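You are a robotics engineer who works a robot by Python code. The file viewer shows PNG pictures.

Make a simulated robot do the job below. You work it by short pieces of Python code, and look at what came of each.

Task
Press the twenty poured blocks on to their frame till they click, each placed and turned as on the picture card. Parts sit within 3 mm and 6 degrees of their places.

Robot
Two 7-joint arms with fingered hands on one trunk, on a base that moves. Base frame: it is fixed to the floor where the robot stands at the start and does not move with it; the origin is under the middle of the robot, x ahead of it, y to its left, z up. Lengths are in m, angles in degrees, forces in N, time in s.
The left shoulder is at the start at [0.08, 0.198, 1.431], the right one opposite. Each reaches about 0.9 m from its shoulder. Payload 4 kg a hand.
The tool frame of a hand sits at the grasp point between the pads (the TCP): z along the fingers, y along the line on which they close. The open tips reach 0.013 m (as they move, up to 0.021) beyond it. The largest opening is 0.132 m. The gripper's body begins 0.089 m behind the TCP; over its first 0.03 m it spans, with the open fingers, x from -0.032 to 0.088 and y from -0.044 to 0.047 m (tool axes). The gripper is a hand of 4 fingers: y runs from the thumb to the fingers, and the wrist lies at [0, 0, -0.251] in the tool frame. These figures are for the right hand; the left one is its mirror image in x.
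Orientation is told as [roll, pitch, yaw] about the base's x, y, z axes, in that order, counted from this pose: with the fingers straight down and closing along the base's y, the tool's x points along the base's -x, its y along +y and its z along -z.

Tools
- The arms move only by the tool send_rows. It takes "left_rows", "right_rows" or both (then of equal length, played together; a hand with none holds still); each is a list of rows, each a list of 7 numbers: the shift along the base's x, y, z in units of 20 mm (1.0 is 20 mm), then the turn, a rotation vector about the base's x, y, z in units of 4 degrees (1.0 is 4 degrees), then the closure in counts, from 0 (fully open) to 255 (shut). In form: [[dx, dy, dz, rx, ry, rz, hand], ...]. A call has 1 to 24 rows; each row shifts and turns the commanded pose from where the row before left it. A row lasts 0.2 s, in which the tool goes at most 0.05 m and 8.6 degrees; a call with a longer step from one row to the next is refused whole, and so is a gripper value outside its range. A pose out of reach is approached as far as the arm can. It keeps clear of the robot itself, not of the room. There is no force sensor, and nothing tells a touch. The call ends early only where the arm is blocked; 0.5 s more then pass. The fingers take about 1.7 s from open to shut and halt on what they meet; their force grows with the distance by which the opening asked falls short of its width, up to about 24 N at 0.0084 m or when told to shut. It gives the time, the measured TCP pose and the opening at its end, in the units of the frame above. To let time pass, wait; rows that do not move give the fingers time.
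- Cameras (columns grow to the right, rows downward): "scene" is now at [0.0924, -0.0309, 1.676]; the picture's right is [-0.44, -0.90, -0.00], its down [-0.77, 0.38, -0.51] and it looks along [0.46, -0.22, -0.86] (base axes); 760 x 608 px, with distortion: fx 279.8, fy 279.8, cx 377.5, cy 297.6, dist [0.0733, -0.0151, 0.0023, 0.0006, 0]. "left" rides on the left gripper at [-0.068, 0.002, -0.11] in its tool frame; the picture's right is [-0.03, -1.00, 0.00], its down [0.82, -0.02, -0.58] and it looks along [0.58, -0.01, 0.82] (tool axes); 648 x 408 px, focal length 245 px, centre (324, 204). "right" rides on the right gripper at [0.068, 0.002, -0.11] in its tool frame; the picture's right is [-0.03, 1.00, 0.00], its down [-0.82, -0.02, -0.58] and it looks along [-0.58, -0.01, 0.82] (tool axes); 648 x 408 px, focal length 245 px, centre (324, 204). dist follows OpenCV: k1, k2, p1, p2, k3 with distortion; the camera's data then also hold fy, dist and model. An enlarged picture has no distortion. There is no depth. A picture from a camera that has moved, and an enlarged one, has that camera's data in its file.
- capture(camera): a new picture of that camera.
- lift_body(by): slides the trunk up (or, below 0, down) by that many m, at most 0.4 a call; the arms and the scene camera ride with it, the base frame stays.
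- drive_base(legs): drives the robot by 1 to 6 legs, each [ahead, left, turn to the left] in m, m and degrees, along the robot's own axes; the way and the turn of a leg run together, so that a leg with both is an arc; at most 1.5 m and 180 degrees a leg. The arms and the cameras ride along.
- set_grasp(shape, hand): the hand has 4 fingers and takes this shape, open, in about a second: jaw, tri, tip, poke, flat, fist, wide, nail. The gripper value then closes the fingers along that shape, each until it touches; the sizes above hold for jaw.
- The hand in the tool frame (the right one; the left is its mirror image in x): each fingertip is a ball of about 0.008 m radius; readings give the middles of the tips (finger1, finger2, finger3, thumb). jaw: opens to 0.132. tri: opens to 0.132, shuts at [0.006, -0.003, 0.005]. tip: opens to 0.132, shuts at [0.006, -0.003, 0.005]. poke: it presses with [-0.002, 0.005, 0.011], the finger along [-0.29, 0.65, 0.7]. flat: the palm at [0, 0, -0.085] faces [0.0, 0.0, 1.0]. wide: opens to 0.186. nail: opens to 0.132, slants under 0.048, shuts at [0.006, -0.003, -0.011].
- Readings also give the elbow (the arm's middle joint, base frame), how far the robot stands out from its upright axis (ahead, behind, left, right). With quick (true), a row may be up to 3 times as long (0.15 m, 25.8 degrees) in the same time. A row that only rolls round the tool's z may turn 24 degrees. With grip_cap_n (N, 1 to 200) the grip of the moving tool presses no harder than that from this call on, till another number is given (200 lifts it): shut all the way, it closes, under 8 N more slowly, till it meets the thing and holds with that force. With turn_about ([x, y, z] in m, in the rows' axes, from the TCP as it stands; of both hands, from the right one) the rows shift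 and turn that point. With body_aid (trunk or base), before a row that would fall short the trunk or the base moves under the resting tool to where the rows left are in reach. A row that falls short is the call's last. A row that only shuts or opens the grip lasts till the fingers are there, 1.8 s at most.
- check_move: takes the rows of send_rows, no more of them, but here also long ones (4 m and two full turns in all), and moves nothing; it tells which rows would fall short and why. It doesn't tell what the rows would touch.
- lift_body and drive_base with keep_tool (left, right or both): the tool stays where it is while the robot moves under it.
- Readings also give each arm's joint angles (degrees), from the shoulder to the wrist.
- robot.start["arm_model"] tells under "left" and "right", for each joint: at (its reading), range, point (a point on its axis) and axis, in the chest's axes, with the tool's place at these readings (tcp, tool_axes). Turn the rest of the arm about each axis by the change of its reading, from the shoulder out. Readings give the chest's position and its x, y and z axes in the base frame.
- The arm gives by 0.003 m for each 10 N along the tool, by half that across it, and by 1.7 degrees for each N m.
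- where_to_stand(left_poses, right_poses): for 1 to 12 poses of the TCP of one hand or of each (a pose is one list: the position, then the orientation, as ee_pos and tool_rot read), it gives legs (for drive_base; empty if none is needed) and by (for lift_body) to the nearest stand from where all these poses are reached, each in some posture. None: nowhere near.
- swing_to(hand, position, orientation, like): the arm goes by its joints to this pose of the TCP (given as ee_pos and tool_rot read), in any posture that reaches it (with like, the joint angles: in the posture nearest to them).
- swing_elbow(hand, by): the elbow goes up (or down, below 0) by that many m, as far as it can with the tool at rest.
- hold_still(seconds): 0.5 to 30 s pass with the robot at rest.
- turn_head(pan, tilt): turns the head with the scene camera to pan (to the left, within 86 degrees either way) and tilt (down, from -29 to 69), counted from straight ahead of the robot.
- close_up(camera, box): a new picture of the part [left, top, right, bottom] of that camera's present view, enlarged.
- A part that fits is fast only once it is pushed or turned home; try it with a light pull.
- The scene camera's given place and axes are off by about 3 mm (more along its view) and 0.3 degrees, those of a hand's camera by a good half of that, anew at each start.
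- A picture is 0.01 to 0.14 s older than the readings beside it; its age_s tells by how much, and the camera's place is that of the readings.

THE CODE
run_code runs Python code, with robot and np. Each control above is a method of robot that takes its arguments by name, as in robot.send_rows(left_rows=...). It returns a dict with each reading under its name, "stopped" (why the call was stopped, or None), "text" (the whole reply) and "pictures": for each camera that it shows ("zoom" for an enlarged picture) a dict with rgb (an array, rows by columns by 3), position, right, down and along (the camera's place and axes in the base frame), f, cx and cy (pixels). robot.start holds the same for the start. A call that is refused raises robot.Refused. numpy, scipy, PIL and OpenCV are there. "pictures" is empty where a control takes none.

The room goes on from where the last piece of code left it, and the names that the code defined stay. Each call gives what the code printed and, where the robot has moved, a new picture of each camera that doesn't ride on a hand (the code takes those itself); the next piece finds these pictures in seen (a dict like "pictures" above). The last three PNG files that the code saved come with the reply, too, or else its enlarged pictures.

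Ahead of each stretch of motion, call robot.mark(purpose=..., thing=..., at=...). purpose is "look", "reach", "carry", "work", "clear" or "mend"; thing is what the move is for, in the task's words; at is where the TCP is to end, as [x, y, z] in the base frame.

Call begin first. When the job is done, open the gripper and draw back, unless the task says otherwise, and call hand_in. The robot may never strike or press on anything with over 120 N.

Request:
begin()

```text
The code runs in /workdir/runs/start0.
t: 0.0
left_ee_pos: [0.3875, 0.0328, 0.9446]
left_tool_rot: [0.0, 0.2, 0.0]
left_finger_gap: 0.1316
left_shape: jaw
left_fingertips: [[-0.0176, 0.0735, 0.0044], [0.0173, 0.0734, 0.0053], [0.018, -0.0742, 0.0052], [-0.0177, -0.0739, 0.005]]
left_joint angles: [-28.2, -17.0, 39.2, 87.3, 125.3, 141.0, -116.6]
left_elbow: [0.1202, 0.1759, 1.1281]
right_ee_pos: [0.213, -0.4567, 1.0329]
right_tool_rot: [0.0, 0.1, 0.1]
right_finger_gap: 0.132
right_shape: jaw
right_fingertips: [[0.0183, 0.0742, 0.005], [-0.0179, 0.0738, 0.0047], [-0.0181, -0.0738, 0.0048], [0.0177, -0.0736, 0.0049]]
right_joint angles: [63.1, -46.8, 79.0, 82.0, 116.8, 151.7, -36.3]
right_elbow: [0.078, -0.1932, 1.1892]
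trunk travel left (down, up): [-0.84, 0.0]
robot x, y, heading: [-0.0007, -0.0009, -0.1]
stands out: [0.482, 0.275, 0.295, 0.54]
chest position: [0.0013, -0.0018, 1.4302]
chest axes: [[1.0, 0.0, -0.0009], [0.0, 1.0, 0.0007], [0.0009, -0.0007, 1.0]]
head pan, tilt: [-26.0, 59.1]
at 0 s; pictures: scene
```

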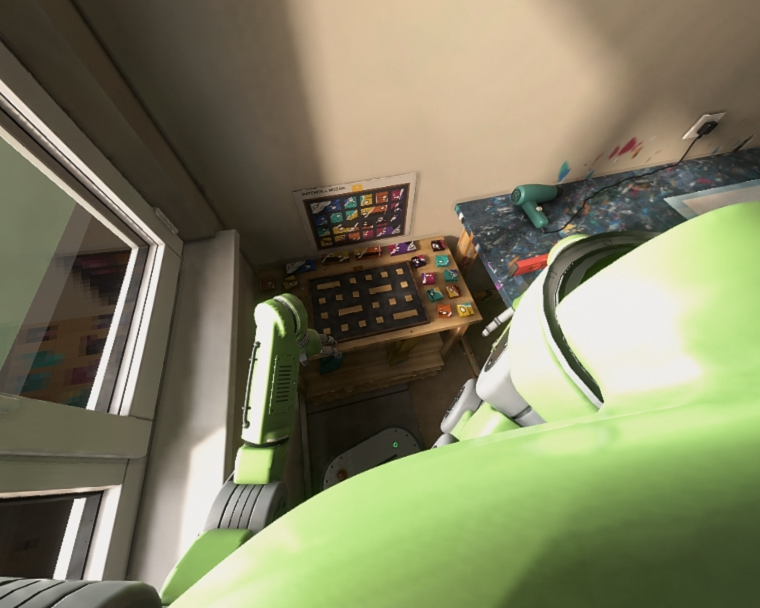

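```python
import os, json
print(os.getcwd())
print(robot.start.keys())
print({k:v for k,v in robot.start['pictures']['scene'].items() if k!='rgb'})
print(robot.start['arm_model'])
from PIL import Image
def save(p,name):
    Image.fromarray(p['rgb']).save(name)
r=robot.close_up(camera='scene',box=[245,165,490,365])
z=r['pictures']['zoom']; print(z['rgb'].shape,{k:v for k,v in z.items() if k!='rgb'})
save(z,'z0.png')
for c in ['left','right']:
    r=robot.capture(camera=c); save(r['pictures'][c],c+'0.png')
```

```text
/workdir/runs/start0
dict_keys(['stopped', 'text', 't', 'left_ee_pos', 'left_tool_rot', 'left_finger_gap', 'left_shape', 'left_fingertips', 'left_joint angles', 'left_elbow', 'right_ee_pos', 'right_tool_rot', 'right_finger_gap', 'right_shape', 'right_fingertips', 'right_joint angles', 'right_elbow', 'trunk travel left (down, up)', 'robot x, y, heading', 'stands out', 'chest position', 'chest axes', 'head pan, tilt', 'pictures', 'arm_model'])
{'position': array([ 0.0924, -0.0309,  1.676 ]), 'right': array([-4.385e-01, -8.987e-01, -2.000e-04]), 'down': array([-0.7717,  0.3766, -0.5126]), 'along': array([ 0.4608, -0.2246, -0.8586]), 'f': 279.8, 'cx': 377.5, 'cy': 297.6, 'fy': 279.8, 'dist': array([ 0.0733, -0.0151,  0.0023,  0.0006,  0.    ]), 'model': 'radial', 'age_s': 0.045}
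{'left': {'at': [-28.16, -17.01, 39.16, 87.3, 125.27, 141.05, -116.57], 'range': [[-107.0, 107.0], [-66.0, 124.0], [-26.0, 95.0], [2.0, 147.0], [-164.0, 164.0], [-164.0, 164.0], [-172.0, 172.0]], 'point': [[0.0786, 0.1986, 0.1001], [0.0787, 0.1985, 0.0001], [0.0355, 0.2216, -0.1606], [0.1209, 0.1759, -0.3024], [0.2126, 0.1268, -0.3038], [0.3851, 0.0345, -0.2345], [0.3851, 0.0344, -0.3045]], 'axis': [[-0.0009, 0.0007, 1.0], [-0.4719, -0.8816, 0.0002], [-0.4719, -0.8816, 0.0002], [-0.4719, -0.8816, 0.0002], [-0.8311, 0.4448, -0.334], [-0.3878, 0.7748, 0.4993], [-0.0008, 0.0008, 1.0]], 'slides': [False, False, False, False, False, False, False], 'tcp': [0.3853, 0.0343, -0.4858], 'tool_axes': [[-1.0, -0.0001, -0.0008], [-0.0001, 1.0, -0.0008], [0.0008, -0.0008, -1.0]]}, 'right': {'at': [63.08, -46.76, 78.99, 81.99, 116.76, 151.69, -36.32], 'range': [[-107.0, 107.0], [-66.0, 124.0], [-26.0, 95.0], [2.0, 147.0], [-164.0, 164.0], [-164.0, 164.0], [-172.0, 172.0]], 'point': [[0.0786, -0.1964, 0.1004], [0.0787, -0.1965, 0.0004], [0.0234, -0.0875, -0.1148], [0.0778, -0.1946, -0.2376], [0.1248, -0.2872, -0.2303], [0.2104, -0.4558, -0.145], [0.2105, -0.4559, -0.215]], 'axis': [[0.0009, -0.0007, -1.0], [-0.8916, -0.4527, -0.0005], [-0.8916, -0.4527, -0.0005], [-0.8916, -0.4527, -0.0005], [0.4125, -0.8129, 0.4111], [0.6982, -0.5134, -0.499], [0.001, -0.0009, -1.0]], 'slides': [False, False, False, False, False, False, False], 'tcp': [0.2107, -0.4561, -0.3963], 'tool_axes': [[-1.0, 0.0, -0.001], [0.0, 1.0, -0.0009], [0.001, -0.0009, -1.0]]}}
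(607, 760, 3) {'position': array([ 0.0924, -0.0309,  1.676 ]), 'right': array([-4.385e-01, -8.987e-01, -2.000e-04]), 'down': array([-0.7717,  0.3766, -0.5126]), 'along': array([ 0.4608, -0.2246, -0.8586]), 'f': 857.2, 'cx': 409.7, 'cy': 401.3, 'age_s': 0.045}
at 0 s; pictures: z0.png, left0.png, right0.png
```

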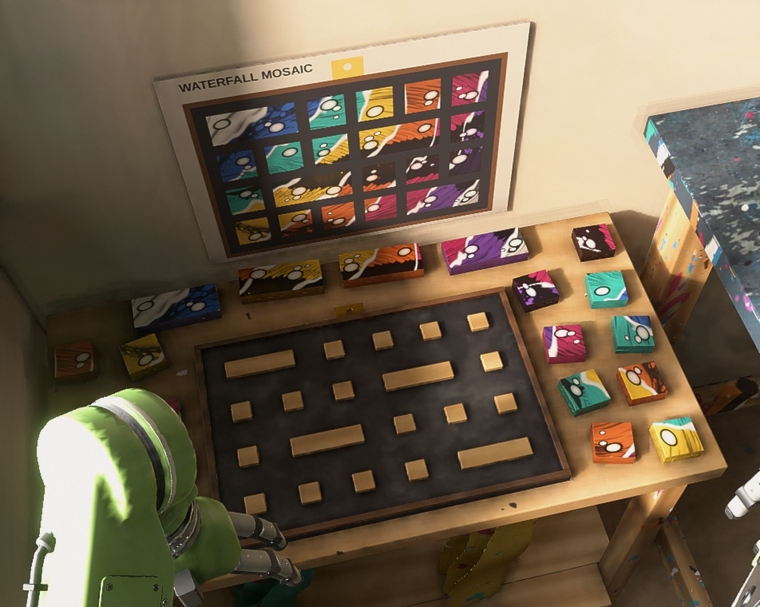

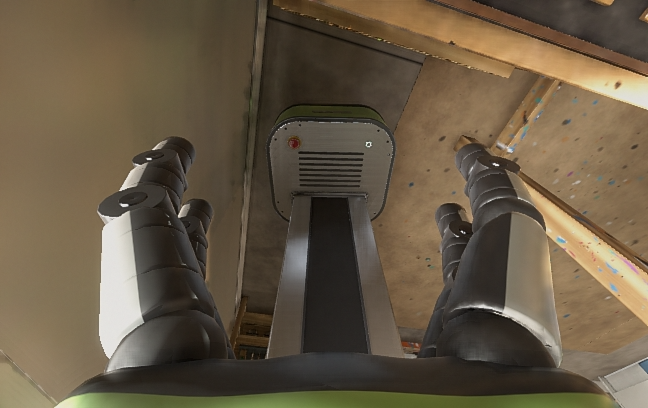

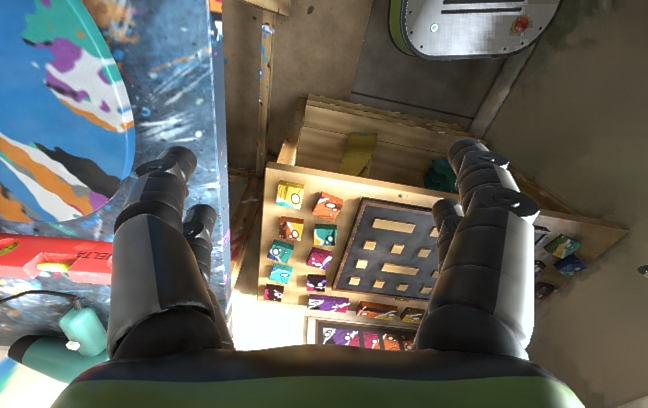

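```python
Z={}
def zoom(name,box,cam='scene'):
    r=robot.close_up(camera=cam,box=box); z=r['pictures']['zoom']; Z[name]=z; save(z,name+'.png'); return z
z=zoom('card0',[292,168,420,266]); print(z['f'],z['rgb'].shape)
zoom('rt0',[370,225,490,325])
zoom('lt0',[245,240,365,340])
```

```text
1670.0 (607, 760, 3)
at 0 s; pictures: card0.png, rt0.png, lt0.png
```

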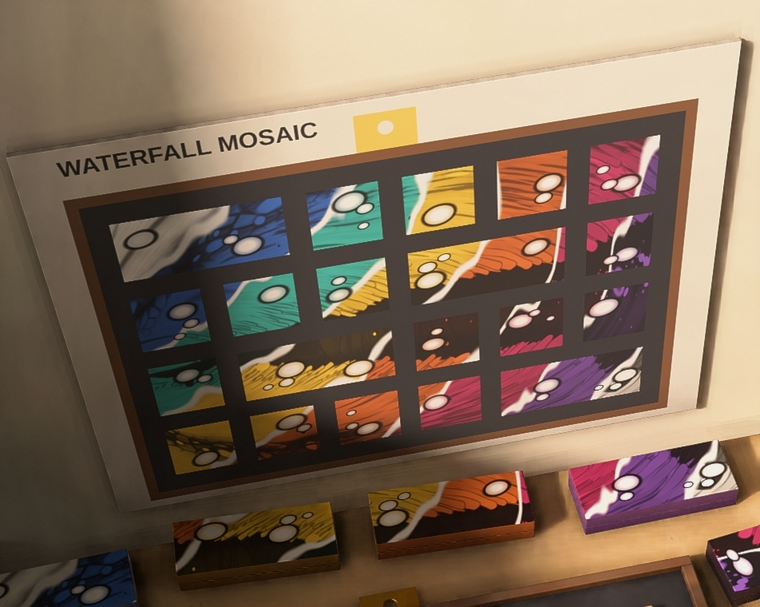

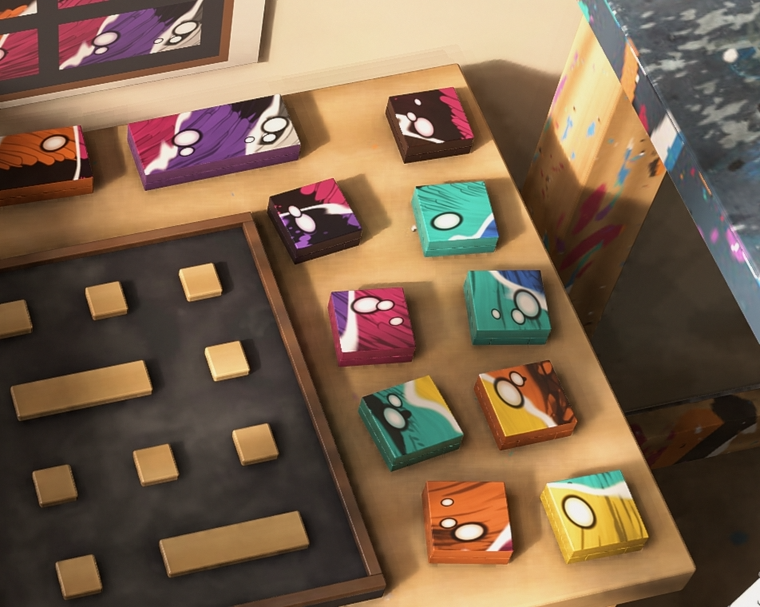

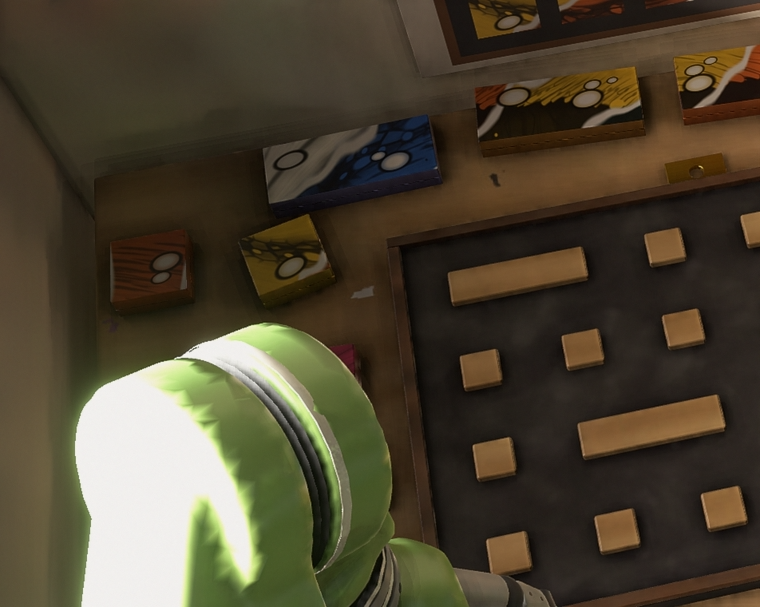

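```python
z=zoom('rr0',[255,160,445,330],'right'); print({k:v for k,v in z.items() if k!='rgb'},z['rgb'].shape)
z=zoom('rr1',[500,190,640,320],'right'); print({k:v for k,v in z.items() if k!='rgb'},z['rgb'].shape)
z=zoom('fr0',[300,250,440,350]);print({k:v for k,v in z.items() if k!='rgb'},z['rgb'].shape)
```

```text
{'position': array([ 0.1434, -0.4578,  1.1425]), 'right': array([0.0253, 0.9997, 0.0014]), 'down': array([ 0.8164, -0.0214,  0.577 ]), 'along': array([ 0.5769, -0.0134, -0.8167]), 'f': 587.0, 'cx': 261.6, 'cy': 105.6, 'age_s': 0.035} (408, 648, 3)
{'position': array([ 0.1434, -0.4578,  1.1425]), 'right': array([0.0253, 0.9997, 0.0014]), 'down': array([ 0.8164, -0.0214,  0.577 ]), 'along': array([ 0.5769, -0.0134, -0.8167]), 'f': 767.6, 'cx': -368.9, 'cy': 43.9, 'age_s': 0.035} (408, 648, 3)
{'position': array([ 0.0924, -0.0309,  1.676 ]), 'right': array([-4.385e-01, -8.987e-01, -2.000e-04]), 'down': array([-0.7717,  0.3766, -0.5126]), 'along': array([ 0.4608, -0.2246, -0.8586]), 'f': 1526.3, 'cx': 420.4, 'cy': 290.6, 'age_s': 0.045} (607, 760, 3)
at 0 s; pictures: rr0.png, rr1.png, fr0.png
```

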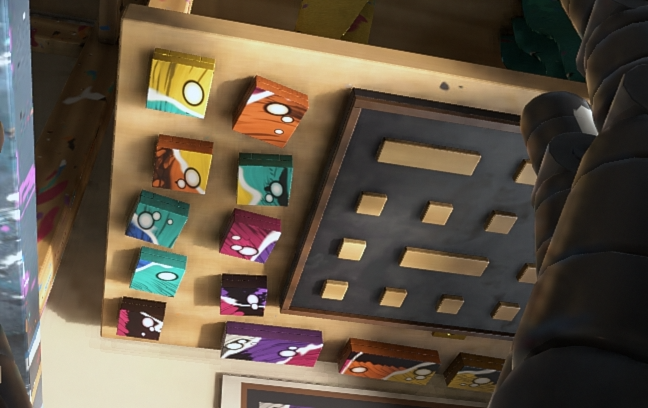

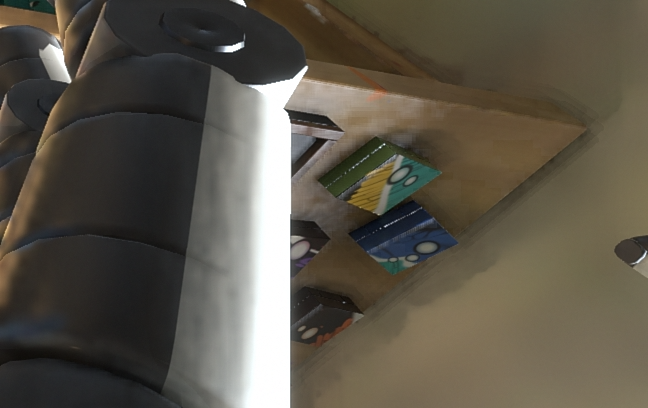

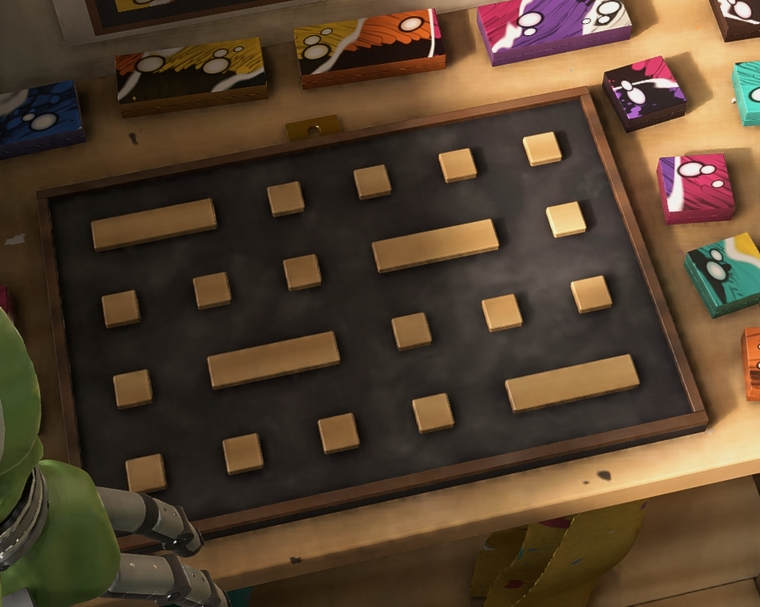

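```python
import cv2
def ray(p,u,v):
    if 'dist' in p and p.get('dist') is not None and np.any(p['dist']):
        K=np.array([[p['f'],0,p['cx']],[0,p.get('fy',p['f']),p['cy']],[0,0,1]])
        x,y=cv2.undistortPoints(np.array([[[u,v]]],float),K,np.array(p['dist']))[0,0]
    else:
        x=(u-p['cx'])/p['f']; y=(v-p['cy'])/p['f']
    d=x*np.array(p['right'])+y*np.array(p['down'])+np.array(p['along'])
    return np.array(p['position']),d/np.linalg.norm(d)
def onz(p,u,v,z):
    o,d=ray(p,u,v); return o+d*(z-o[2])/d[2]
def proj(p,X):
    X=np.asarray(X,float)-p['position']
    R=np.array([p['right'],p['down'],p['along']]); c=X@R.T
    x=c[...,0]/c[...,2]; y=c[...,1]/c[...,2]
    if p.get('dist') is not None:
        k1,k2,p1,p2,k3=p['dist']; r2=x*x+y*y; q=1+k1*r2+k2*r2**2+k3*r2**3
        x,y=x*q+2*p1*x*y+p2*(r2+2*x*x), y*q+p1*(r2+2*y*y)+2*p2*x*y
    return np.stack([x*p['f']+p['cx'],y*p.get('fy',p['f'])+p['cy']],-1)
def tri(*obs):
    A=np.zeros((3,3));b=np.zeros(3);rs=[ray(*o) for o in obs]
    for o,d in rs:
        M=np.eye(3)-np.outer(d,d);A+=M;b+=M@o
    X=np.linalg.solve(A,b)
    return X,[np.linalg.norm(np.cross(X-o,d)) for o,d in rs]
np.set_printoptions(precision=4,suppress=True,linewidth=160)
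pairs={'r1c6':((542,147),(335,290)),'r1c5':((457,163),(393,298)),'r2c6':((565,217),(351,250)),'r3c6':((591,292),(371,204)),'r3c5':((502,311),(437,214)),'r3c4':((411,330),(501,223)),'L4':((572,381),(428,158))}
for k,(a,b) in pairs.items():
    print(k,tri((Z['fr0'],*a),(Z['rr0'],*b)))
print('table NR',tri((Z['rt0'],694,572),(Z['rr0'],126,17)))
print('table FR',tri((Z['rt0'],460,64),(Z['rr0'],101,335)))
print('yellow cell',tri((Z['rt0'],579,511),(Z['rr0'],194,93)))
print('teal cell',tri((Z['rt0'],447,221),(Z['rr0'],169,276)))
print('orange cell',tri((Z['rt0'],468,532),(Z['rr0'],278,110)))
print('frame NR',tri((Z['rt0'],384,576),(Z['rr0'],353,96)))
print('frame FR',tri((Z['rt0'],251,213),(Z['rr0'],281,311)))
```

```text
r1c6 (array([ 0.6476, -0.3986,  0.7652]), [np.float64(0.005771659847996694), np.float64(0.005771659847996678)])
r1c5 (array([ 0.6633, -0.3372,  0.7639]), [np.float64(0.005124680574292764), np.float64(0.005124680574292625)])
r2c6 (array([ 0.587 , -0.3853,  0.7647]), [np.float64(0.004796343025908438), np.float64(0.0047963430259086075)])
r3c6 (array([ 0.5235, -0.3713,  0.7668]), [np.float64(0.0043511506476089), np.float64(0.00435115064760896)])
r3c5 (array([ 0.538 , -0.3098,  0.766 ]), [np.float64(0.0037291586053930723), np.float64(0.0037291586053931057)])
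r3c4 (array([ 0.5532, -0.2478,  0.7638]), [np.float64(0.0034256298344281857), np.float64(0.003425629834428249)])
L4 (array([ 0.4695, -0.3271,  0.7669]), [np.float64(0.0030409533812942925), np.float64(0.003040953381294395)])
table NR (array([ 0.3295, -0.5584,  0.7734]), [np.float64(0.0034772553678188425), np.float64(0.003477255367818671)])
table FR (array([ 0.7462, -0.6639,  0.748 ]), [np.float64(0.008656039011657547), np.float64(0.008656039011657346)])
yellow cell (array([ 0.3903, -0.5163,  0.7808]), [np.float64(0.004177985046975037), np.float64(0.004177985046975192)])
teal cell (array([ 0.6143, -0.5654,  0.7713]), [np.float64(0.007177024119327189), np.float64(0.007177024119327159)])
orange cell (array([ 0.4102, -0.4528,  0.7754]), [np.float64(0.0029050481670122824), np.float64(0.0029050481670122646)])
frame NR (array([ 0.4079, -0.3948,  0.7662]), [np.float64(0.005482257724322801), np.float64(0.005482257724322821)])
frame FR (array([ 0.6812, -0.4547,  0.7656]), [np.float64(0.006631880051098185), np.float64(0.006631880051098206)])
at 0 s; pictures: none, as the robot has not moved
```

```python
from PIL import ImageDraw
def topview(p,z,x0,x1,y0,y1,res=0.001,ang=0,org=(0,0)):
    # image up = +x', right = -y'
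    xs=np.arange(x1,x0,-res); ys=np.arange(y1,y0,-res)
    Xg,Yg=np.meshgrid(xs,ys,indexing='ij')
    c,s=np.cos(np.radians(ang)),np.sin(np.radians(ang))
    P=np.stack([org[0]+c*Xg-s*Yg,org[1]+s*Xg+c*Yg,np.full_like(Xg,z)],-1)
    uv=proj(p,P).astype(np.float32)
    return cv2.remap(p['rgb'],uv[...,0],uv[...,1],cv2.INTER_CUBIC)
def gam(im,g=0.6): return (255*(im/255.)**g).astype(np.uint8)
im=gam(topview(Z['z0'] if 'z0' in Z else zoom('z0',[245,165,490,365]),0.775,0.25,1.0,-0.75,0.35))
I=Image.fromarray(im);d=ImageDraw.Draw(I)
for x in np.arange(0.3,1.0,0.1):
    d.line([(0,(1.0-x)*1000),(12,(1.0-x)*1000)],fill='cyan');d.text((14,(1.0-x)*1000),'%.1f'%x,fill='cyan')
for y in np.arange(-0.7,0.35,0.1):
    d.line([((0.35-y)*1000,0),((0.35-y)*1000,12)],fill='cyan');d.text(((0.35-y)*1000,14),'%.1f'%y,fill='cyan')
I.save('top0.png')
sc=robot.start['pictures']['scene']
Image.fromarray(gam(cv2.resize(sc['rgb'],None,fx=1.7,fy=1.7,interpolation=cv2.INTER_CUBIC),0.7)).save('sc0.png')
print('table BL',onz(Z['lt0'],95,178,0.755),'BR',onz(Z['rt0'],460,64,0.755),'NR',onz(Z['rt0'],694,572,0.755),'NL',onz(Z['rr1'],587,127,0.755))
```

```text
table BL [0.919  0.1034 0.755 ] BR [ 0.7468 -0.6694  0.755 ] NR [ 0.3373 -0.572   0.755 ] NL [0.5022 0.1752 0.755 ]
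at 0 s; pictures: z0.png, top0.png, sc0.png
```

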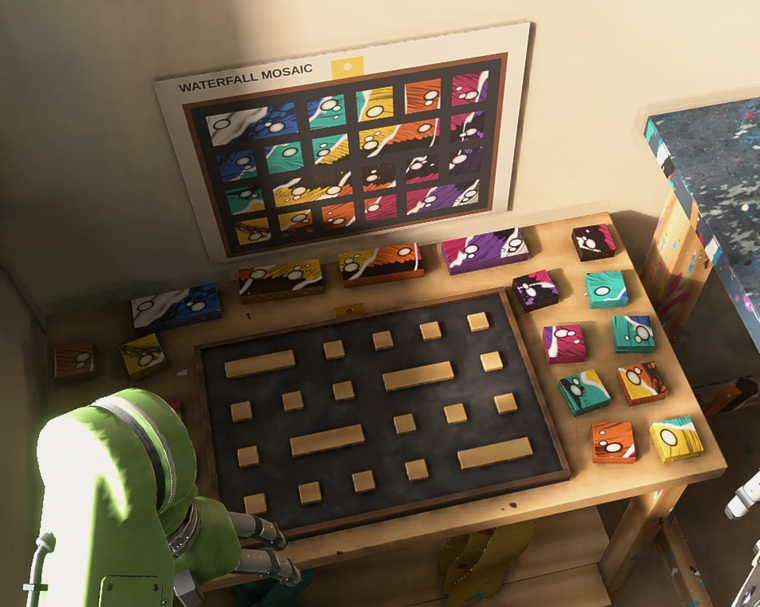

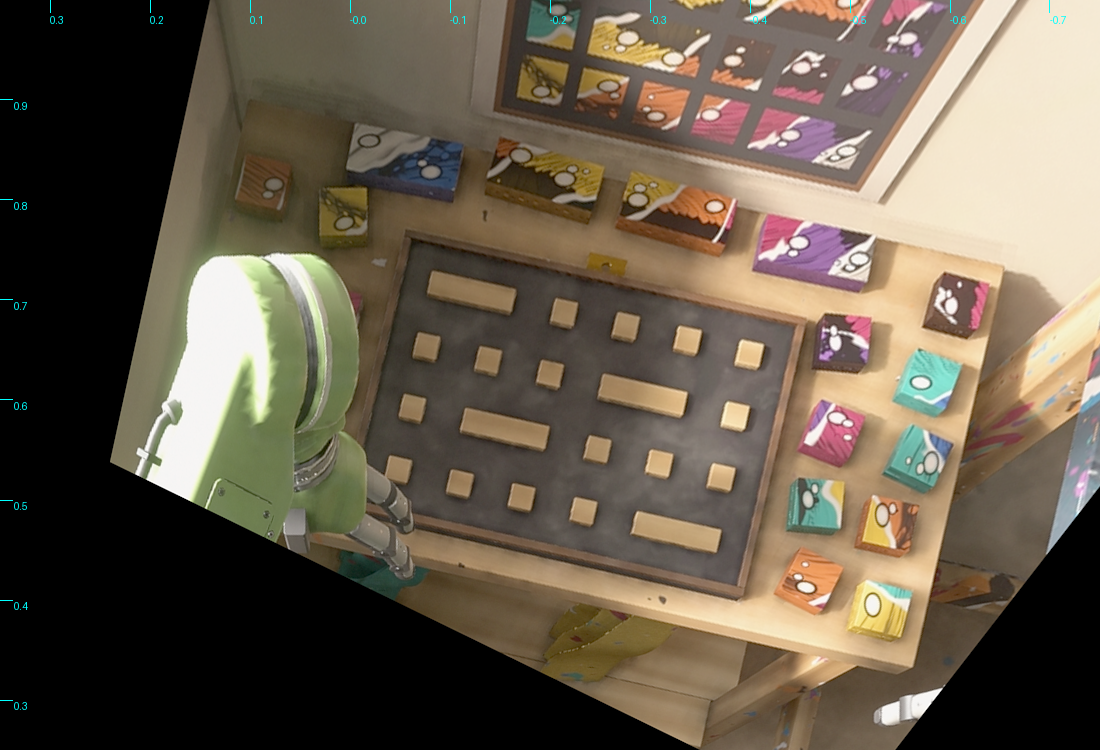

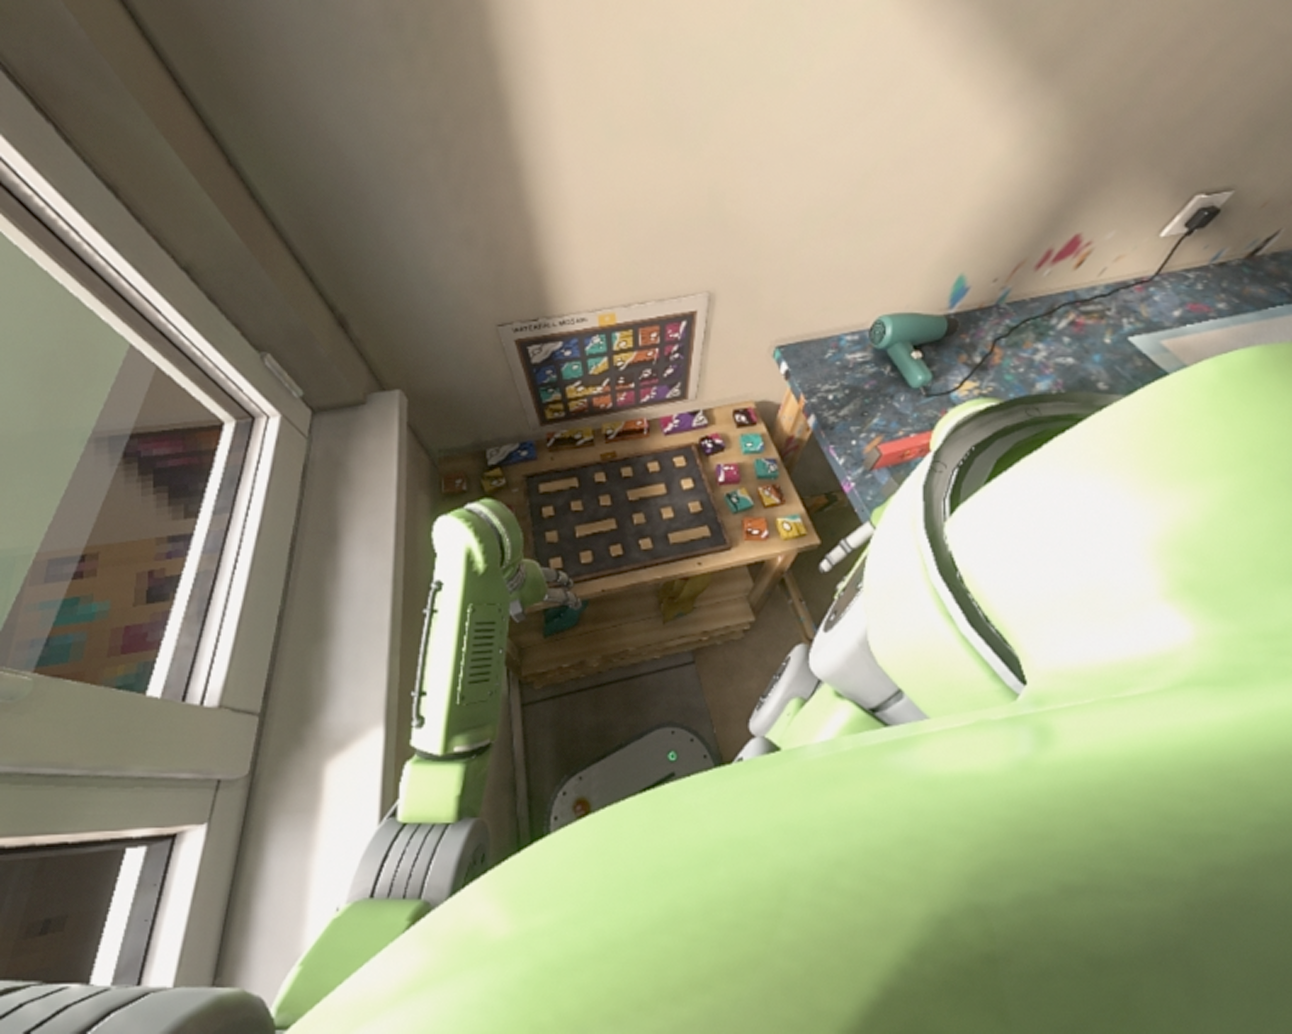

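```python
L0=robot.capture(camera='left')['pictures']['left']; R0=robot.capture(camera='right')['pictures']['right']
print({k:v for k,v in L0.items() if k!='rgb'})
z=zoom('base_s',[280,330,480,500]); Image.fromarray(gam(z['rgb'])).save('base_s.png')
z=zoom('base_l',[200,0,560,230],'left'); Image.fromarray(gam(z['rgb'])).save('base_l.png')
z=zoom('base_r',[290,0,590,190],'right'); Image.fromarray(gam(z['rgb'])).save('base_r.png')
```

```text
{'position': array([0.4551, 0.034 , 1.0548]), 'right': array([ 0.0243, -0.9997, -0.0011]), 'down': array([-0.8142, -0.0204,  0.5803]), 'along': array([-0.5802, -0.0132, -0.8144]), 'f': 244.6, 'cx': 324.0, 'cy': 204.0, 'age_s': 0.016}
at 0 s; pictures: base_s.png, base_l.png, base_r.png
```

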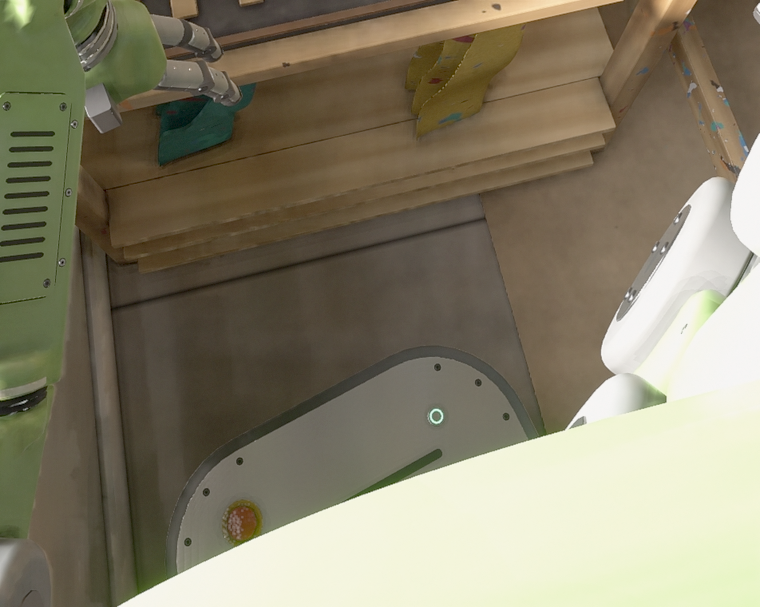

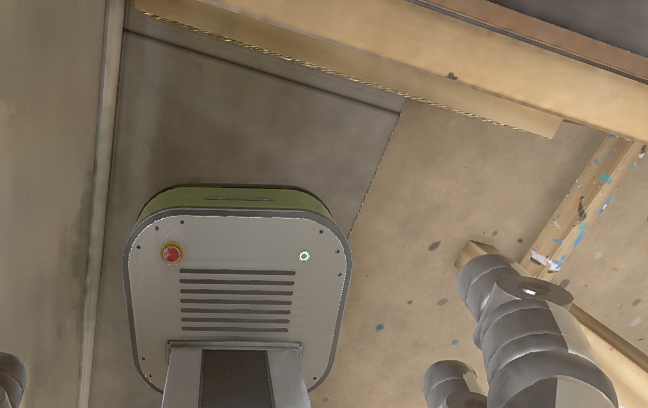

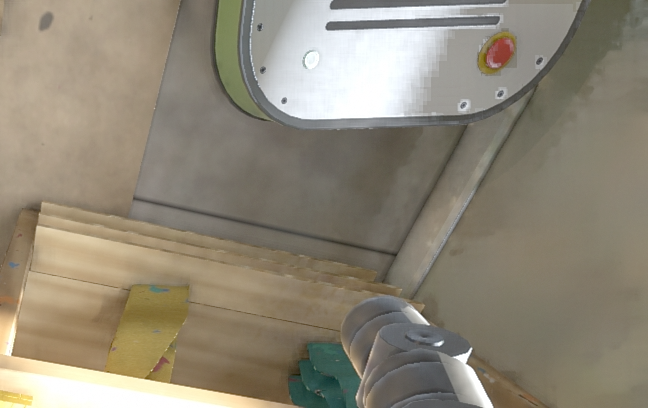

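```python
ANG=-12.8
def ab(X):
    X=np.asarray(X);c,s=np.cos(np.radians(ANG)),np.sin(np.radians(ANG)); return np.stack([c*X[...,0]+s*X[...,1],-s*X[...,0]+c*X[...,1],X[...,2]],-1)
def xyz(A):
    A=np.asarray(A,float);c,s=np.cos(np.radians(ANG)),np.sin(np.radians(ANG)); return np.stack([c*A[...,0]-s*A[...,1],s*A[...,0]+c*A[...,1],A[...,2]],-1)
bs,bl,br=Z['base_s'],Z['base_l'],Z['base_r']
print('led',tri((bs,436,416),(bl,304,256),(br,311,60)))
print('estop',tri((bs,241,521),(bl,171,254),(br,500,50)))
X,_=tri((bs,436,416),(bl,304,256),(br,311,60));h=X[2]
for uv in [(240,207),(126,260),(351,265),(165,211),(320,213)]: print('base top',onz(bl,*uv,h))
for uv in [(240,185)]: print('base bottom',onz(bl,*uv,0.03))
for uv in [(122,30),(110,170),(88,390)]: print('skirt foot',ab(onz(bl,*uv,0)))
for uv in [(385,280),(465,125)]: print('skirt foot R',ab(onz(br,*uv,0)))
print('mat corner',tri((bs,485,218),(bl,399,113),(br,135,199)))
X,e=tri((bs,616,127),(br,38,222));print('shelf corner',ab(X),e)
X,e=tri((bs,592,165),(br,42,203),(bl,552,139));print('shelf corner low',ab(X),e)
print('table front edge',ab(onz(bl,440,60,0.755)),ab(onz(bl,640,135,0.755)))
for n,X in dict(BL=onz(Z['lt0'],95,178,0.755),BR=onz(Z['rt0'],460,64,0.755),NR=onz(Z['rt0'],694,572,0.755),NL=onz(Z['rr1'],587,127,0.755)).items(): print(n,ab(X))
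z=zoom('sill0',[140,190,300,330]); Image.fromarray(gam(z['rgb'])).save('sill0.png')
z=zoom('bench0',[440,180,600,320]); Image.fromarray(gam(z['rgb'])).save('bench0.png')
z=zoom('bench_r',[0,0,330,408],'right'); Image.fromarray(gam(z['rgb'])).save('bench_r.png')
```

```text
led (array([ 0.1405, -0.1332,  0.2542]), [np.float64(0.008230127399073717), np.float64(0.007315110916120384), np.float64(0.003431370797238585)])
estop (array([0.1401, 0.1212, 0.2585]), [np.float64(0.00796235573923225), np.float64(0.008818358523015466), np.float64(0.0013963440930815825)])
base top [0.2289 0.0017 0.2542]
base top [0.1228 0.2185 0.2542]
base top [ 0.1234 -0.22    0.2542]
base top [0.2184 0.1376 0.2542]
base top [ 0.2218 -0.1443  0.2542]
base bottom [ 0.2139 -0.0051  0.03  ]
skirt foot [0.422  0.3363 0.    ]
skirt foot [0.1619 0.3344 0.    ]
skirt foot [-0.5027  0.3392  0.    ]
skirt foot R [0.4817 0.3306 0.    ]
skirt foot R [0.184  0.3219 0.    ]
mat corner (array([ 0.3602, -0.3453,  0.0035]), [np.float64(0.013752411838062138), np.float64(0.009554751877099144), np.float64(0.005156939297688316)])
shelf corner [ 0.4427 -0.4305  0.3004] [np.float64(0.0017813112152193925), np.float64(0.0017813112152194849)]
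shelf corner low [ 0.4366 -0.4245  0.2193] [np.float64(0.024360278619184432), np.float64(0.008957205376623189), np.float64(0.025634183660083524)]
table front edge [0.4628 0.0151 0.755 ] [ 0.4589 -0.1245  0.755 ]
BL [0.8733 0.3045 0.755 ]
BR [ 0.8765 -0.4873  0.755 ]
NR [ 0.4557 -0.4831  0.755 ]
NL [0.4509 0.2821 0.755 ]
at 0 s; pictures: sill0.png, bench0.png, bench_r.png
```

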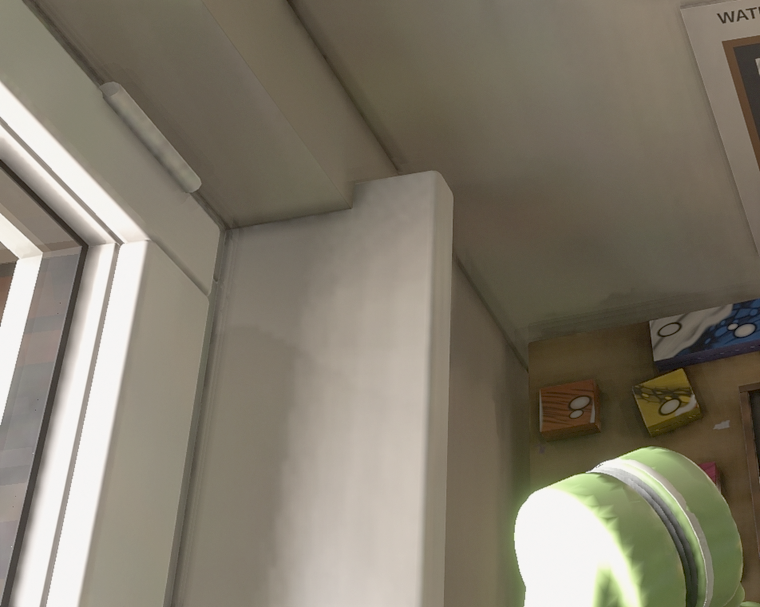

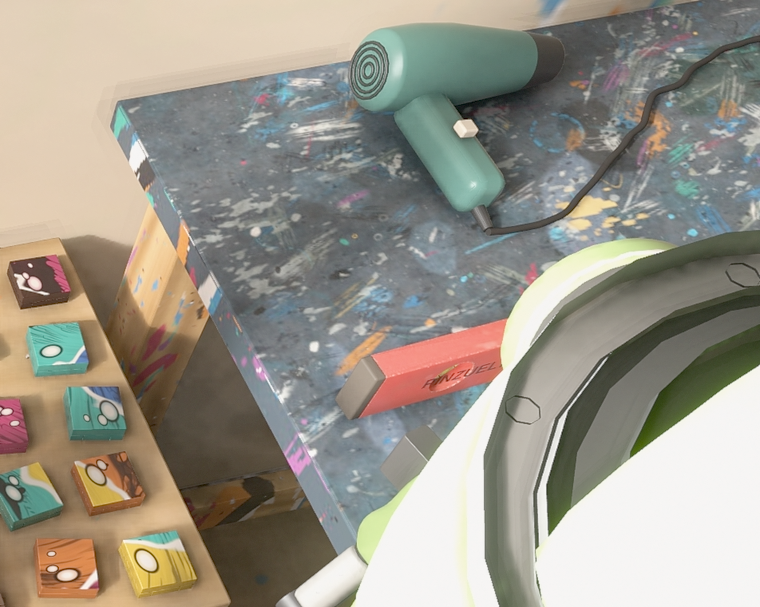

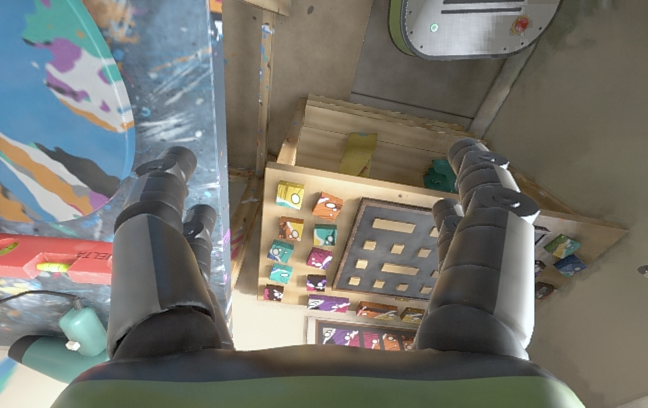

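```python
def onplane_ab(p,u,v,axis,val):
    o,d=ray(p,u,v);o=ab(o);d=ab(d);return o+d*(val-o[axis])/d[axis]
s0=Z['sill0']
for aw in [0.88,0.90,0.92]:
    print('a wall',aw,'corner line',onplane_ab(s0,525,365,0,aw),onplane_ab(s0,457,258,0,aw),onplane_ab(s0,398,168,0,aw),onplane_ab(s0,292,5,0,aw))
for bw in [0.32,0.335,0.35]:
    P=onplane_ab(s0,353,207,1,bw);print('bw',bw,'reveal foot',P,'sill front',ab(onz(s0,436,172,P[2])),ab(onz(s0,425,600,P[2])),'window',ab(onz(s0,230,230,P[2])), 'lower edge',ab(onz(s0,453,195,P[2]-0.03)))
b0=Z['bench0']
for aw in [0.88,0.90]:
    P=onplane_ab(b0,118,101,0,aw);print('bench corner',P,ab(onz(b0,345,520,P[2])))
X,e=tri((b0,372,357),(R0,113,243));print('level end',ab(X),e)
c0=Z['card0']
for aw in [0.885,0.9]:
    print('card',[onplane_ab(c0,*uv,0,aw) for uv in [(8,154),(742,39),(698,408),(119,512)]])
```

```text
a wall 0.88 corner line [0.88   0.322  0.7152] [0.88   0.3226 0.8714] [0.88   0.3243 0.9779] [0.88   0.3261 1.1297]
a wall 0.9 corner line [0.9    0.3305 0.6906] [0.9    0.3311 0.8509] [0.9    0.3328 0.9601] [0.9    0.3347 1.1157]
a wall 0.92 corner line [0.92   0.3389 0.6661] [0.92   0.3396 0.8303] [0.92   0.3413 0.9423] [0.92   0.3433 1.1018]
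bw 0.32 reveal foot [0.7722 0.32   1.0468] sill front [0.7928 0.2654 1.0468] [0.4572 0.2647 1.0468] window [0.7696 0.3998 1.0468] lower edge [0.7999 0.2661 1.0168]
bw 0.335 reveal foot [0.8029 0.335  1.0181] sill front [0.8244 0.2779 1.0181] [0.4736 0.2772 1.0181] window [0.8003 0.4184 1.0181] lower edge [0.8304 0.2781 0.9881]
bw 0.35 reveal foot [0.8336 0.35   0.9895] sill front [0.8561 0.2904 0.9895] [0.49   0.2897 0.9895] window [0.8309 0.437  0.9895] lower edge [0.8609 0.29   0.9595]
bench corner [ 0.88   -0.5079  0.9206] [ 0.4343 -0.5058  0.9206]
bench corner [ 0.9    -0.5206  0.9013] [ 0.4429 -0.5185  0.9013]
level end [ 0.6342 -0.7101  0.8067] [np.float64(0.024006240994360464), np.float64(0.024006240994360457)]
card [array([0.885 , 0.0802, 1.0794]), array([ 0.885 , -0.3306,  1.082 ]), array([ 0.885 , -0.335 ,  0.7854]), array([0.885 , 0.0796, 0.784 ])]
card [array([0.9   , 0.0819, 1.068 ]), array([ 0.9   , -0.3367,  1.0706]), array([ 0.9   , -0.3412,  0.7684]), array([0.9   , 0.0813, 0.7671])]
at 0 s; pictures: none, as the robot has not moved
```

```python
from scipy.spatial.transform import Rotation as Rot
from scipy.optimize import least_squares
AM=robot.start['arm_model']
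R0T=np.diag([-1.,1.,-1.])
def rpy2R(r): return Rot.from_euler('xyz',r,degrees=True).as_matrix()@R0T
def R2rpy(R): return Rot.from_matrix(R@R0T.T).as_euler('xyz',degrees=True)
def rodr(ax,a):
    K=np.array([[0,-ax[2],ax[1]],[ax[2],0,-ax[0]],[-ax[1],ax[0],0]]);return np.eye(3)+np.sin(a)*K+(1-np.cos(a))*K@K
def fk(h,q,pts=False):
    m=AM[h];R=np.eye(3);t=np.zeros(3);P=[]
    for i in range(7):
        ax=np.array(m['axis'][i]);ax=ax/np.linalg.norm(ax);p=np.array(m['point'][i])
        P.append(R@p+t)
        Ri=rodr(ax,np.radians(q[i]-m['at'][i]));ti=p-Ri@p
        t=R@ti+t;R=R@Ri
    T=R@np.array(m['tcp'])+t;RR=R@np.array(m['tool_axes']).T
    return (T,RR,np.array(P)) if pts else (T,RR)
def ik(h,p,R,q0,w=0.002,margin=3):
    rg=np.array(AM[h]['range']);lo=rg[:,0]+margin;hi=rg[:,1]-margin
    q0=np.clip(q0,lo+.01,hi-.01)
    def f(q):
        T,RR=fk(h,q);return np.r_[(T-p)*100,Rot.from_matrix(RR@R.T).as_rotvec()*20,w*(q-q0)*0.1]
    s=least_squares(f,q0,bounds=(lo,hi),x_scale=10,max_nfev=60)
    return s.x,np.linalg.norm(s.fun[:3])*10,np.degrees(np.linalg.norm(s.fun[3:6])/20)
print(rpy2R([0,0,0]))
for h in ['left','right']:
    T,RR,P=fk(h,AM[h]['at'],True);print(h,np.linalg.norm(np.diff(P,axis=0),axis=1),np.linalg.norm(P[5]-P[3]))
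def Rtool(yaw,lean=(0,0)):
    # lean: direction in which the wrist is displaced (a,b), degrees
    v=np.array([-lean[1],lean[0],0.]);return Rot.from_rotvec(np.radians(v)).as_matrix()@rpy2R([0,0,yaw])
tests={'right':[((0.51,-0.44),(0,0)),((0.82,-0.44),(-10,5)),((0.83,-0.3),(-12,0)),((0.83,-0.16),(-12,0)),((0.52,-0.27),(0,0)),((0.52,0.05),(0,0)),((0.72,0.05),(0,0)),((0.72,-0.27),(0,0))],
'left':[((0.75,0.26),(0,-15)),((0.53,0.26),(0,-15)),((0.52,0.17),(0,0)),((0.83,0.13),(-12,0)),((0.83,-0.02),(-12,0)),((0.52,0.05),(0,0)),((0.72,0.05),(0,0)),((0.52,-0.14),(0,0)),((0.72,-0.2),(0,0)),((0.6,-0.27),(0,0))]}
for dz in [0.10,0.15,0.2]:
  ch=np.array([0.15,-0.09,1.430-dz]);print('dz',dz)
  for h in tests:
    for (a,b),lean in tests[h]:
        q,e,er=ik(h,np.array([a,b,0.78])-ch,Rtool(0 if h=='right' else 90,lean),np.array(AM[h]['at'])*[0,1,1,1,1,1,0])
        print(' ',h,a,b,q.round(0),round(e,1),round(er,1),'elbow z',(fk(h,q,True)[2][3]+ch).round(2))
```

```text
[[-1.  0.  0.]
 [ 0.  1.  0.]
 [ 0.  0. -1.]]
left [0.1    0.168  0.1717 0.104  0.2076 0.07  ] 0.30725561020101816
right [0.1    0.168  0.1718 0.1041 0.2074 0.07  ] 0.3072180984252067
dz 0.1
  right 0.51 -0.44 [ 29. -30.  52.  72. 141. 116.  23.] 0.0 0.0 elbow z [ 0.24 -0.29  1.04]
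  right 0.82 -0.44 [ 14.  48.   2.  25. 156.  76.  56.] 0.0 0.0 elbow z [ 0.5  -0.35  1.14]
  right 0.83 -0.3 [  1.  39.  10.  30. 158.  80.  66.] 0.0 0.0 elbow z [ 0.48 -0.29  1.12]
  right 0.83 -0.16 [-13.  49.   1.  25. 156.  75.  83.] 0.0 0.0 elbow z [ 0.5  -0.22  1.14]
  right 0.52 -0.27 [ -3. -35.  50.  79. 141. 117.  54.] 0.0 0.0 elbow z [ 0.21 -0.29  1.04]
  right 0.52 0.05 [-49.   3.  35.  55. 143. 114. 102.] 0.0 0.0 elbow z [ 0.32 -0.18  1.05]
  right 0.72 0.05 [-34.  63. -12.  19. 158.  79. 102.] 8.8 2.7 elbow z [ 0.48 -0.12  1.18]
  right 0.72 -0.27 [ -2.  15.  30.  44. 146. 108.  58.] 0.0 0.0 elbow z [ 0.42 -0.28  1.07]
  left 0.75 0.26 [  9.  31.  12.  41. 135.  99. -38.] 0.0 0.0 elbow z [0.45 0.15 1.09]
  left 0.53 0.26 [ 16. -23.  37.  84. 128. 114. -55.] 0.0 0.0 elbow z [0.23 0.11 1.02]
  left 0.52 0.17 [ 12. -27.  37.  88. 138. 122. -54.] 0.0 0.0 elbow z [0.22 0.11 1.02]
  left 0.83 0.13 [  2.  41.   4.  36. 157.  82. -26.] 0.0 0.0 elbow z [0.48 0.12 1.11]
  left 0.83 -0.02 [-13.  50.  -3.  29. 156.  76.  -7.] 0.0 0.0 elbow z [0.5  0.05 1.14]
  left 0.52 0.05 [-11. -25.  34.  90. 137. 123. -31.] 0.0 0.0 elbow z [0.22 0.11 1.02]
  left 0.72 0.05 [ -7.  20.  18.  53. 144. 111. -29.] 0.0 0.0 elbow z [0.42 0.09 1.06]
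  left 0.52 -0.14 [-40.  -7.  29.  77. 138. 122.  -2.] 0.0 0.0 elbow z [0.29 0.06 1.02]
  left 0.72 -0.2 [-32.  63. -12.  19. 157.  81.   9.] 2.5 0.8 elbow z [ 0.48 -0.05  1.17]
  left 0.6 -0.27 [-46.  32.  10.  44. 147. 104.  13.] 0.0 0.0 elbow z [ 0.39 -0.05  1.09]
dz 0.15
  right 0.51 -0.44 [ 29. -33.  58.  76. 134. 128.  16.] 0.0 0.0 elbow z [ 0.24 -0.29  1.  ]
  right 0.82 -0.44 [ 14.  37.  19.  29. 151.  89.  51.] 0.0 0.0 elbow z [ 0.48 -0.35  1.08]
  right 0.83 -0.3 [  1.  32.  21.  37. 153.  92.  61.] 0.0 0.0 elbow z [ 0.47 -0.29  1.06]
  right 0.83 -0.16 [-13.  38.  15.  33. 151.  90.  77.] 0.0 0.0 elbow z [ 0.48 -0.23  1.08]
  right 0.52 -0.27 [ -3. -37.  55.  85. 133. 130.  47.] 0.0 0.0 elbow z [ 0.22 -0.29  1.  ]
  right 0.52 0.05 [-49.   1.  40.  60. 136. 126.  95.] 0.0 0.0 elbow z [ 0.32 -0.18  1.01]
  right 0.72 0.05 [-34.  61.  -5.  22. 153.  92.  97.] 0.0 0.0 elbow z [ 0.48 -0.11  1.13]
  right 0.72 -0.27 [ -2.  12.  37.  48. 140. 119.  52.] 0.0 0.0 elbow z [ 0.41 -0.28  1.03]
  left 0.75 0.26 [  9.  27.  20.  47. 129. 111. -46.] 0.0 0.0 elbow z [0.45 0.14 1.04]
  left 0.53 0.26 [ 16. -28.  46.  86. 122. 124. -62.] 0.0 0.0 elbow z [0.24 0.11 0.98]
  left 0.52 0.17 [ 12. -31.  47.  89. 131. 133. -61.] 0.0 0.0 elbow z [0.22 0.11 0.99]
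  left 0.83 0.13 [  2.  35.  12.  44. 152.  95. -31.] 0.0 0.0 elbow z [0.47 0.12 1.05]
  left 0.83 -0.02 [-13.  41.   8.  40. 150.  92. -14.] 0.0 0.0 elbow z [0.48 0.05 1.07]
  left 0.52 0.05 [-11. -30.  44.  92. 130. 135. -39.] 0.0 0.0 elbow z [0.22 0.11 0.98]
  left 0.72 0.05 [ -7.  17.  26.  57. 137. 123. -36.] 0.0 0.0 elbow z [0.42 0.09 1.02]
  left 0.52 -0.14 [-40. -10.  36.  80. 130. 135. -10.] 0.0 0.0 elbow z [0.29 0.06 0.98]
  left 0.72 -0.2 [-32.  48.   3.  34. 148. 103.  -0.] 0.0 0.0 elbow z [ 0.46 -0.04  1.09]
  left 0.6 -0.27 [-46.  28.  17.  51. 141. 117.   6.] 0.0 0.0 elbow z [ 0.39 -0.05  1.04]
dz 0.2
  right 0.51 -0.44 [ 29. -35.  66.  78. 126. 140.   8.] 0.0 0.0 elbow z [ 0.25 -0.3   0.97]
  right 0.82 -0.44 [ 14.  33.  28.  33. 147. 100.  46.] 0.0 0.0 elbow z [ 0.48 -0.35  1.04]
  right 0.83 -0.3 [  1.  29.  28.  41. 148. 103.  56.] 0.0 0.0 elbow z [ 0.47 -0.29  1.02]
  right 0.83 -0.16 [-13.  35.  23.  38. 146. 101.  72.] 0.0 0.0 elbow z [ 0.48 -0.23  1.03]
  right 0.52 -0.27 [ -3. -38.  60.  89. 123. 144.  36.] 0.0 0.0 elbow z [ 0.22 -0.29  0.96]
  right 0.52 0.05 [-49.  -0.  45.  63. 127. 139.  86.] 0.0 0.0 elbow z [ 0.32 -0.18  0.97]
  right 0.72 0.05 [-34.  49.  11.  30. 145. 110.  89.] 0.0 0.0 elbow z [ 0.47 -0.12  1.07]
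  right 0.72 -0.27 [ -2.  11.  42.  52. 132. 131.  44.] 0.0 0.0 elbow z [ 0.42 -0.28  0.99]
  left 0.75 0.26 [  9.  24.  28.  49. 123. 121. -54.] 0.0 0.0 elbow z [0.45 0.14 1.  ]
  left 0.53 0.26 [ 16. -33.  59.  84. 116. 133. -69.] 0.0 0.0 elbow z [0.24 0.11 0.95]
  left 0.52 0.17 [ 12. -38.  63.  85. 124. 142. -68.] 0.0 0.0 elbow z [0.23 0.11 0.96]
  left 0.83 0.13 [  2.  32.  18.  49. 147. 106. -36.] 0.0 0.0 elbow z [0.47 0.12 1.01]
  left 0.83 -0.02 [-13.  37.  14.  46. 145. 104. -19.] 0.0 0.0 elbow z [0.48 0.05 1.02]
  left 0.52 0.05 [-11. -36.  59.  88. 122. 145. -46.] 0.0 0.0 elbow z [0.23 0.11 0.95]
  left 0.72 0.05 [ -7.  14.  34.  57. 130. 134. -43.] 0.0 0.0 elbow z [0.42 0.09 0.98]
  left 0.52 -0.14 [-40. -13.  48.  77. 121. 147. -19.] 0.0 0.0 elbow z [0.29 0.05 0.95]
  left 0.72 -0.2 [-32.  43.  11.  40. 141. 117.  -7.] 0.0 0.0 elbow z [ 0.46 -0.04  1.04]
  left 0.6 -0.27 [-46.  26.  23.  54. 133. 130.  -1.] 0.0 0.0 elbow z [ 0.39 -0.05  1.  ]
at 0 s; pictures: none, as the robot has not moved
```

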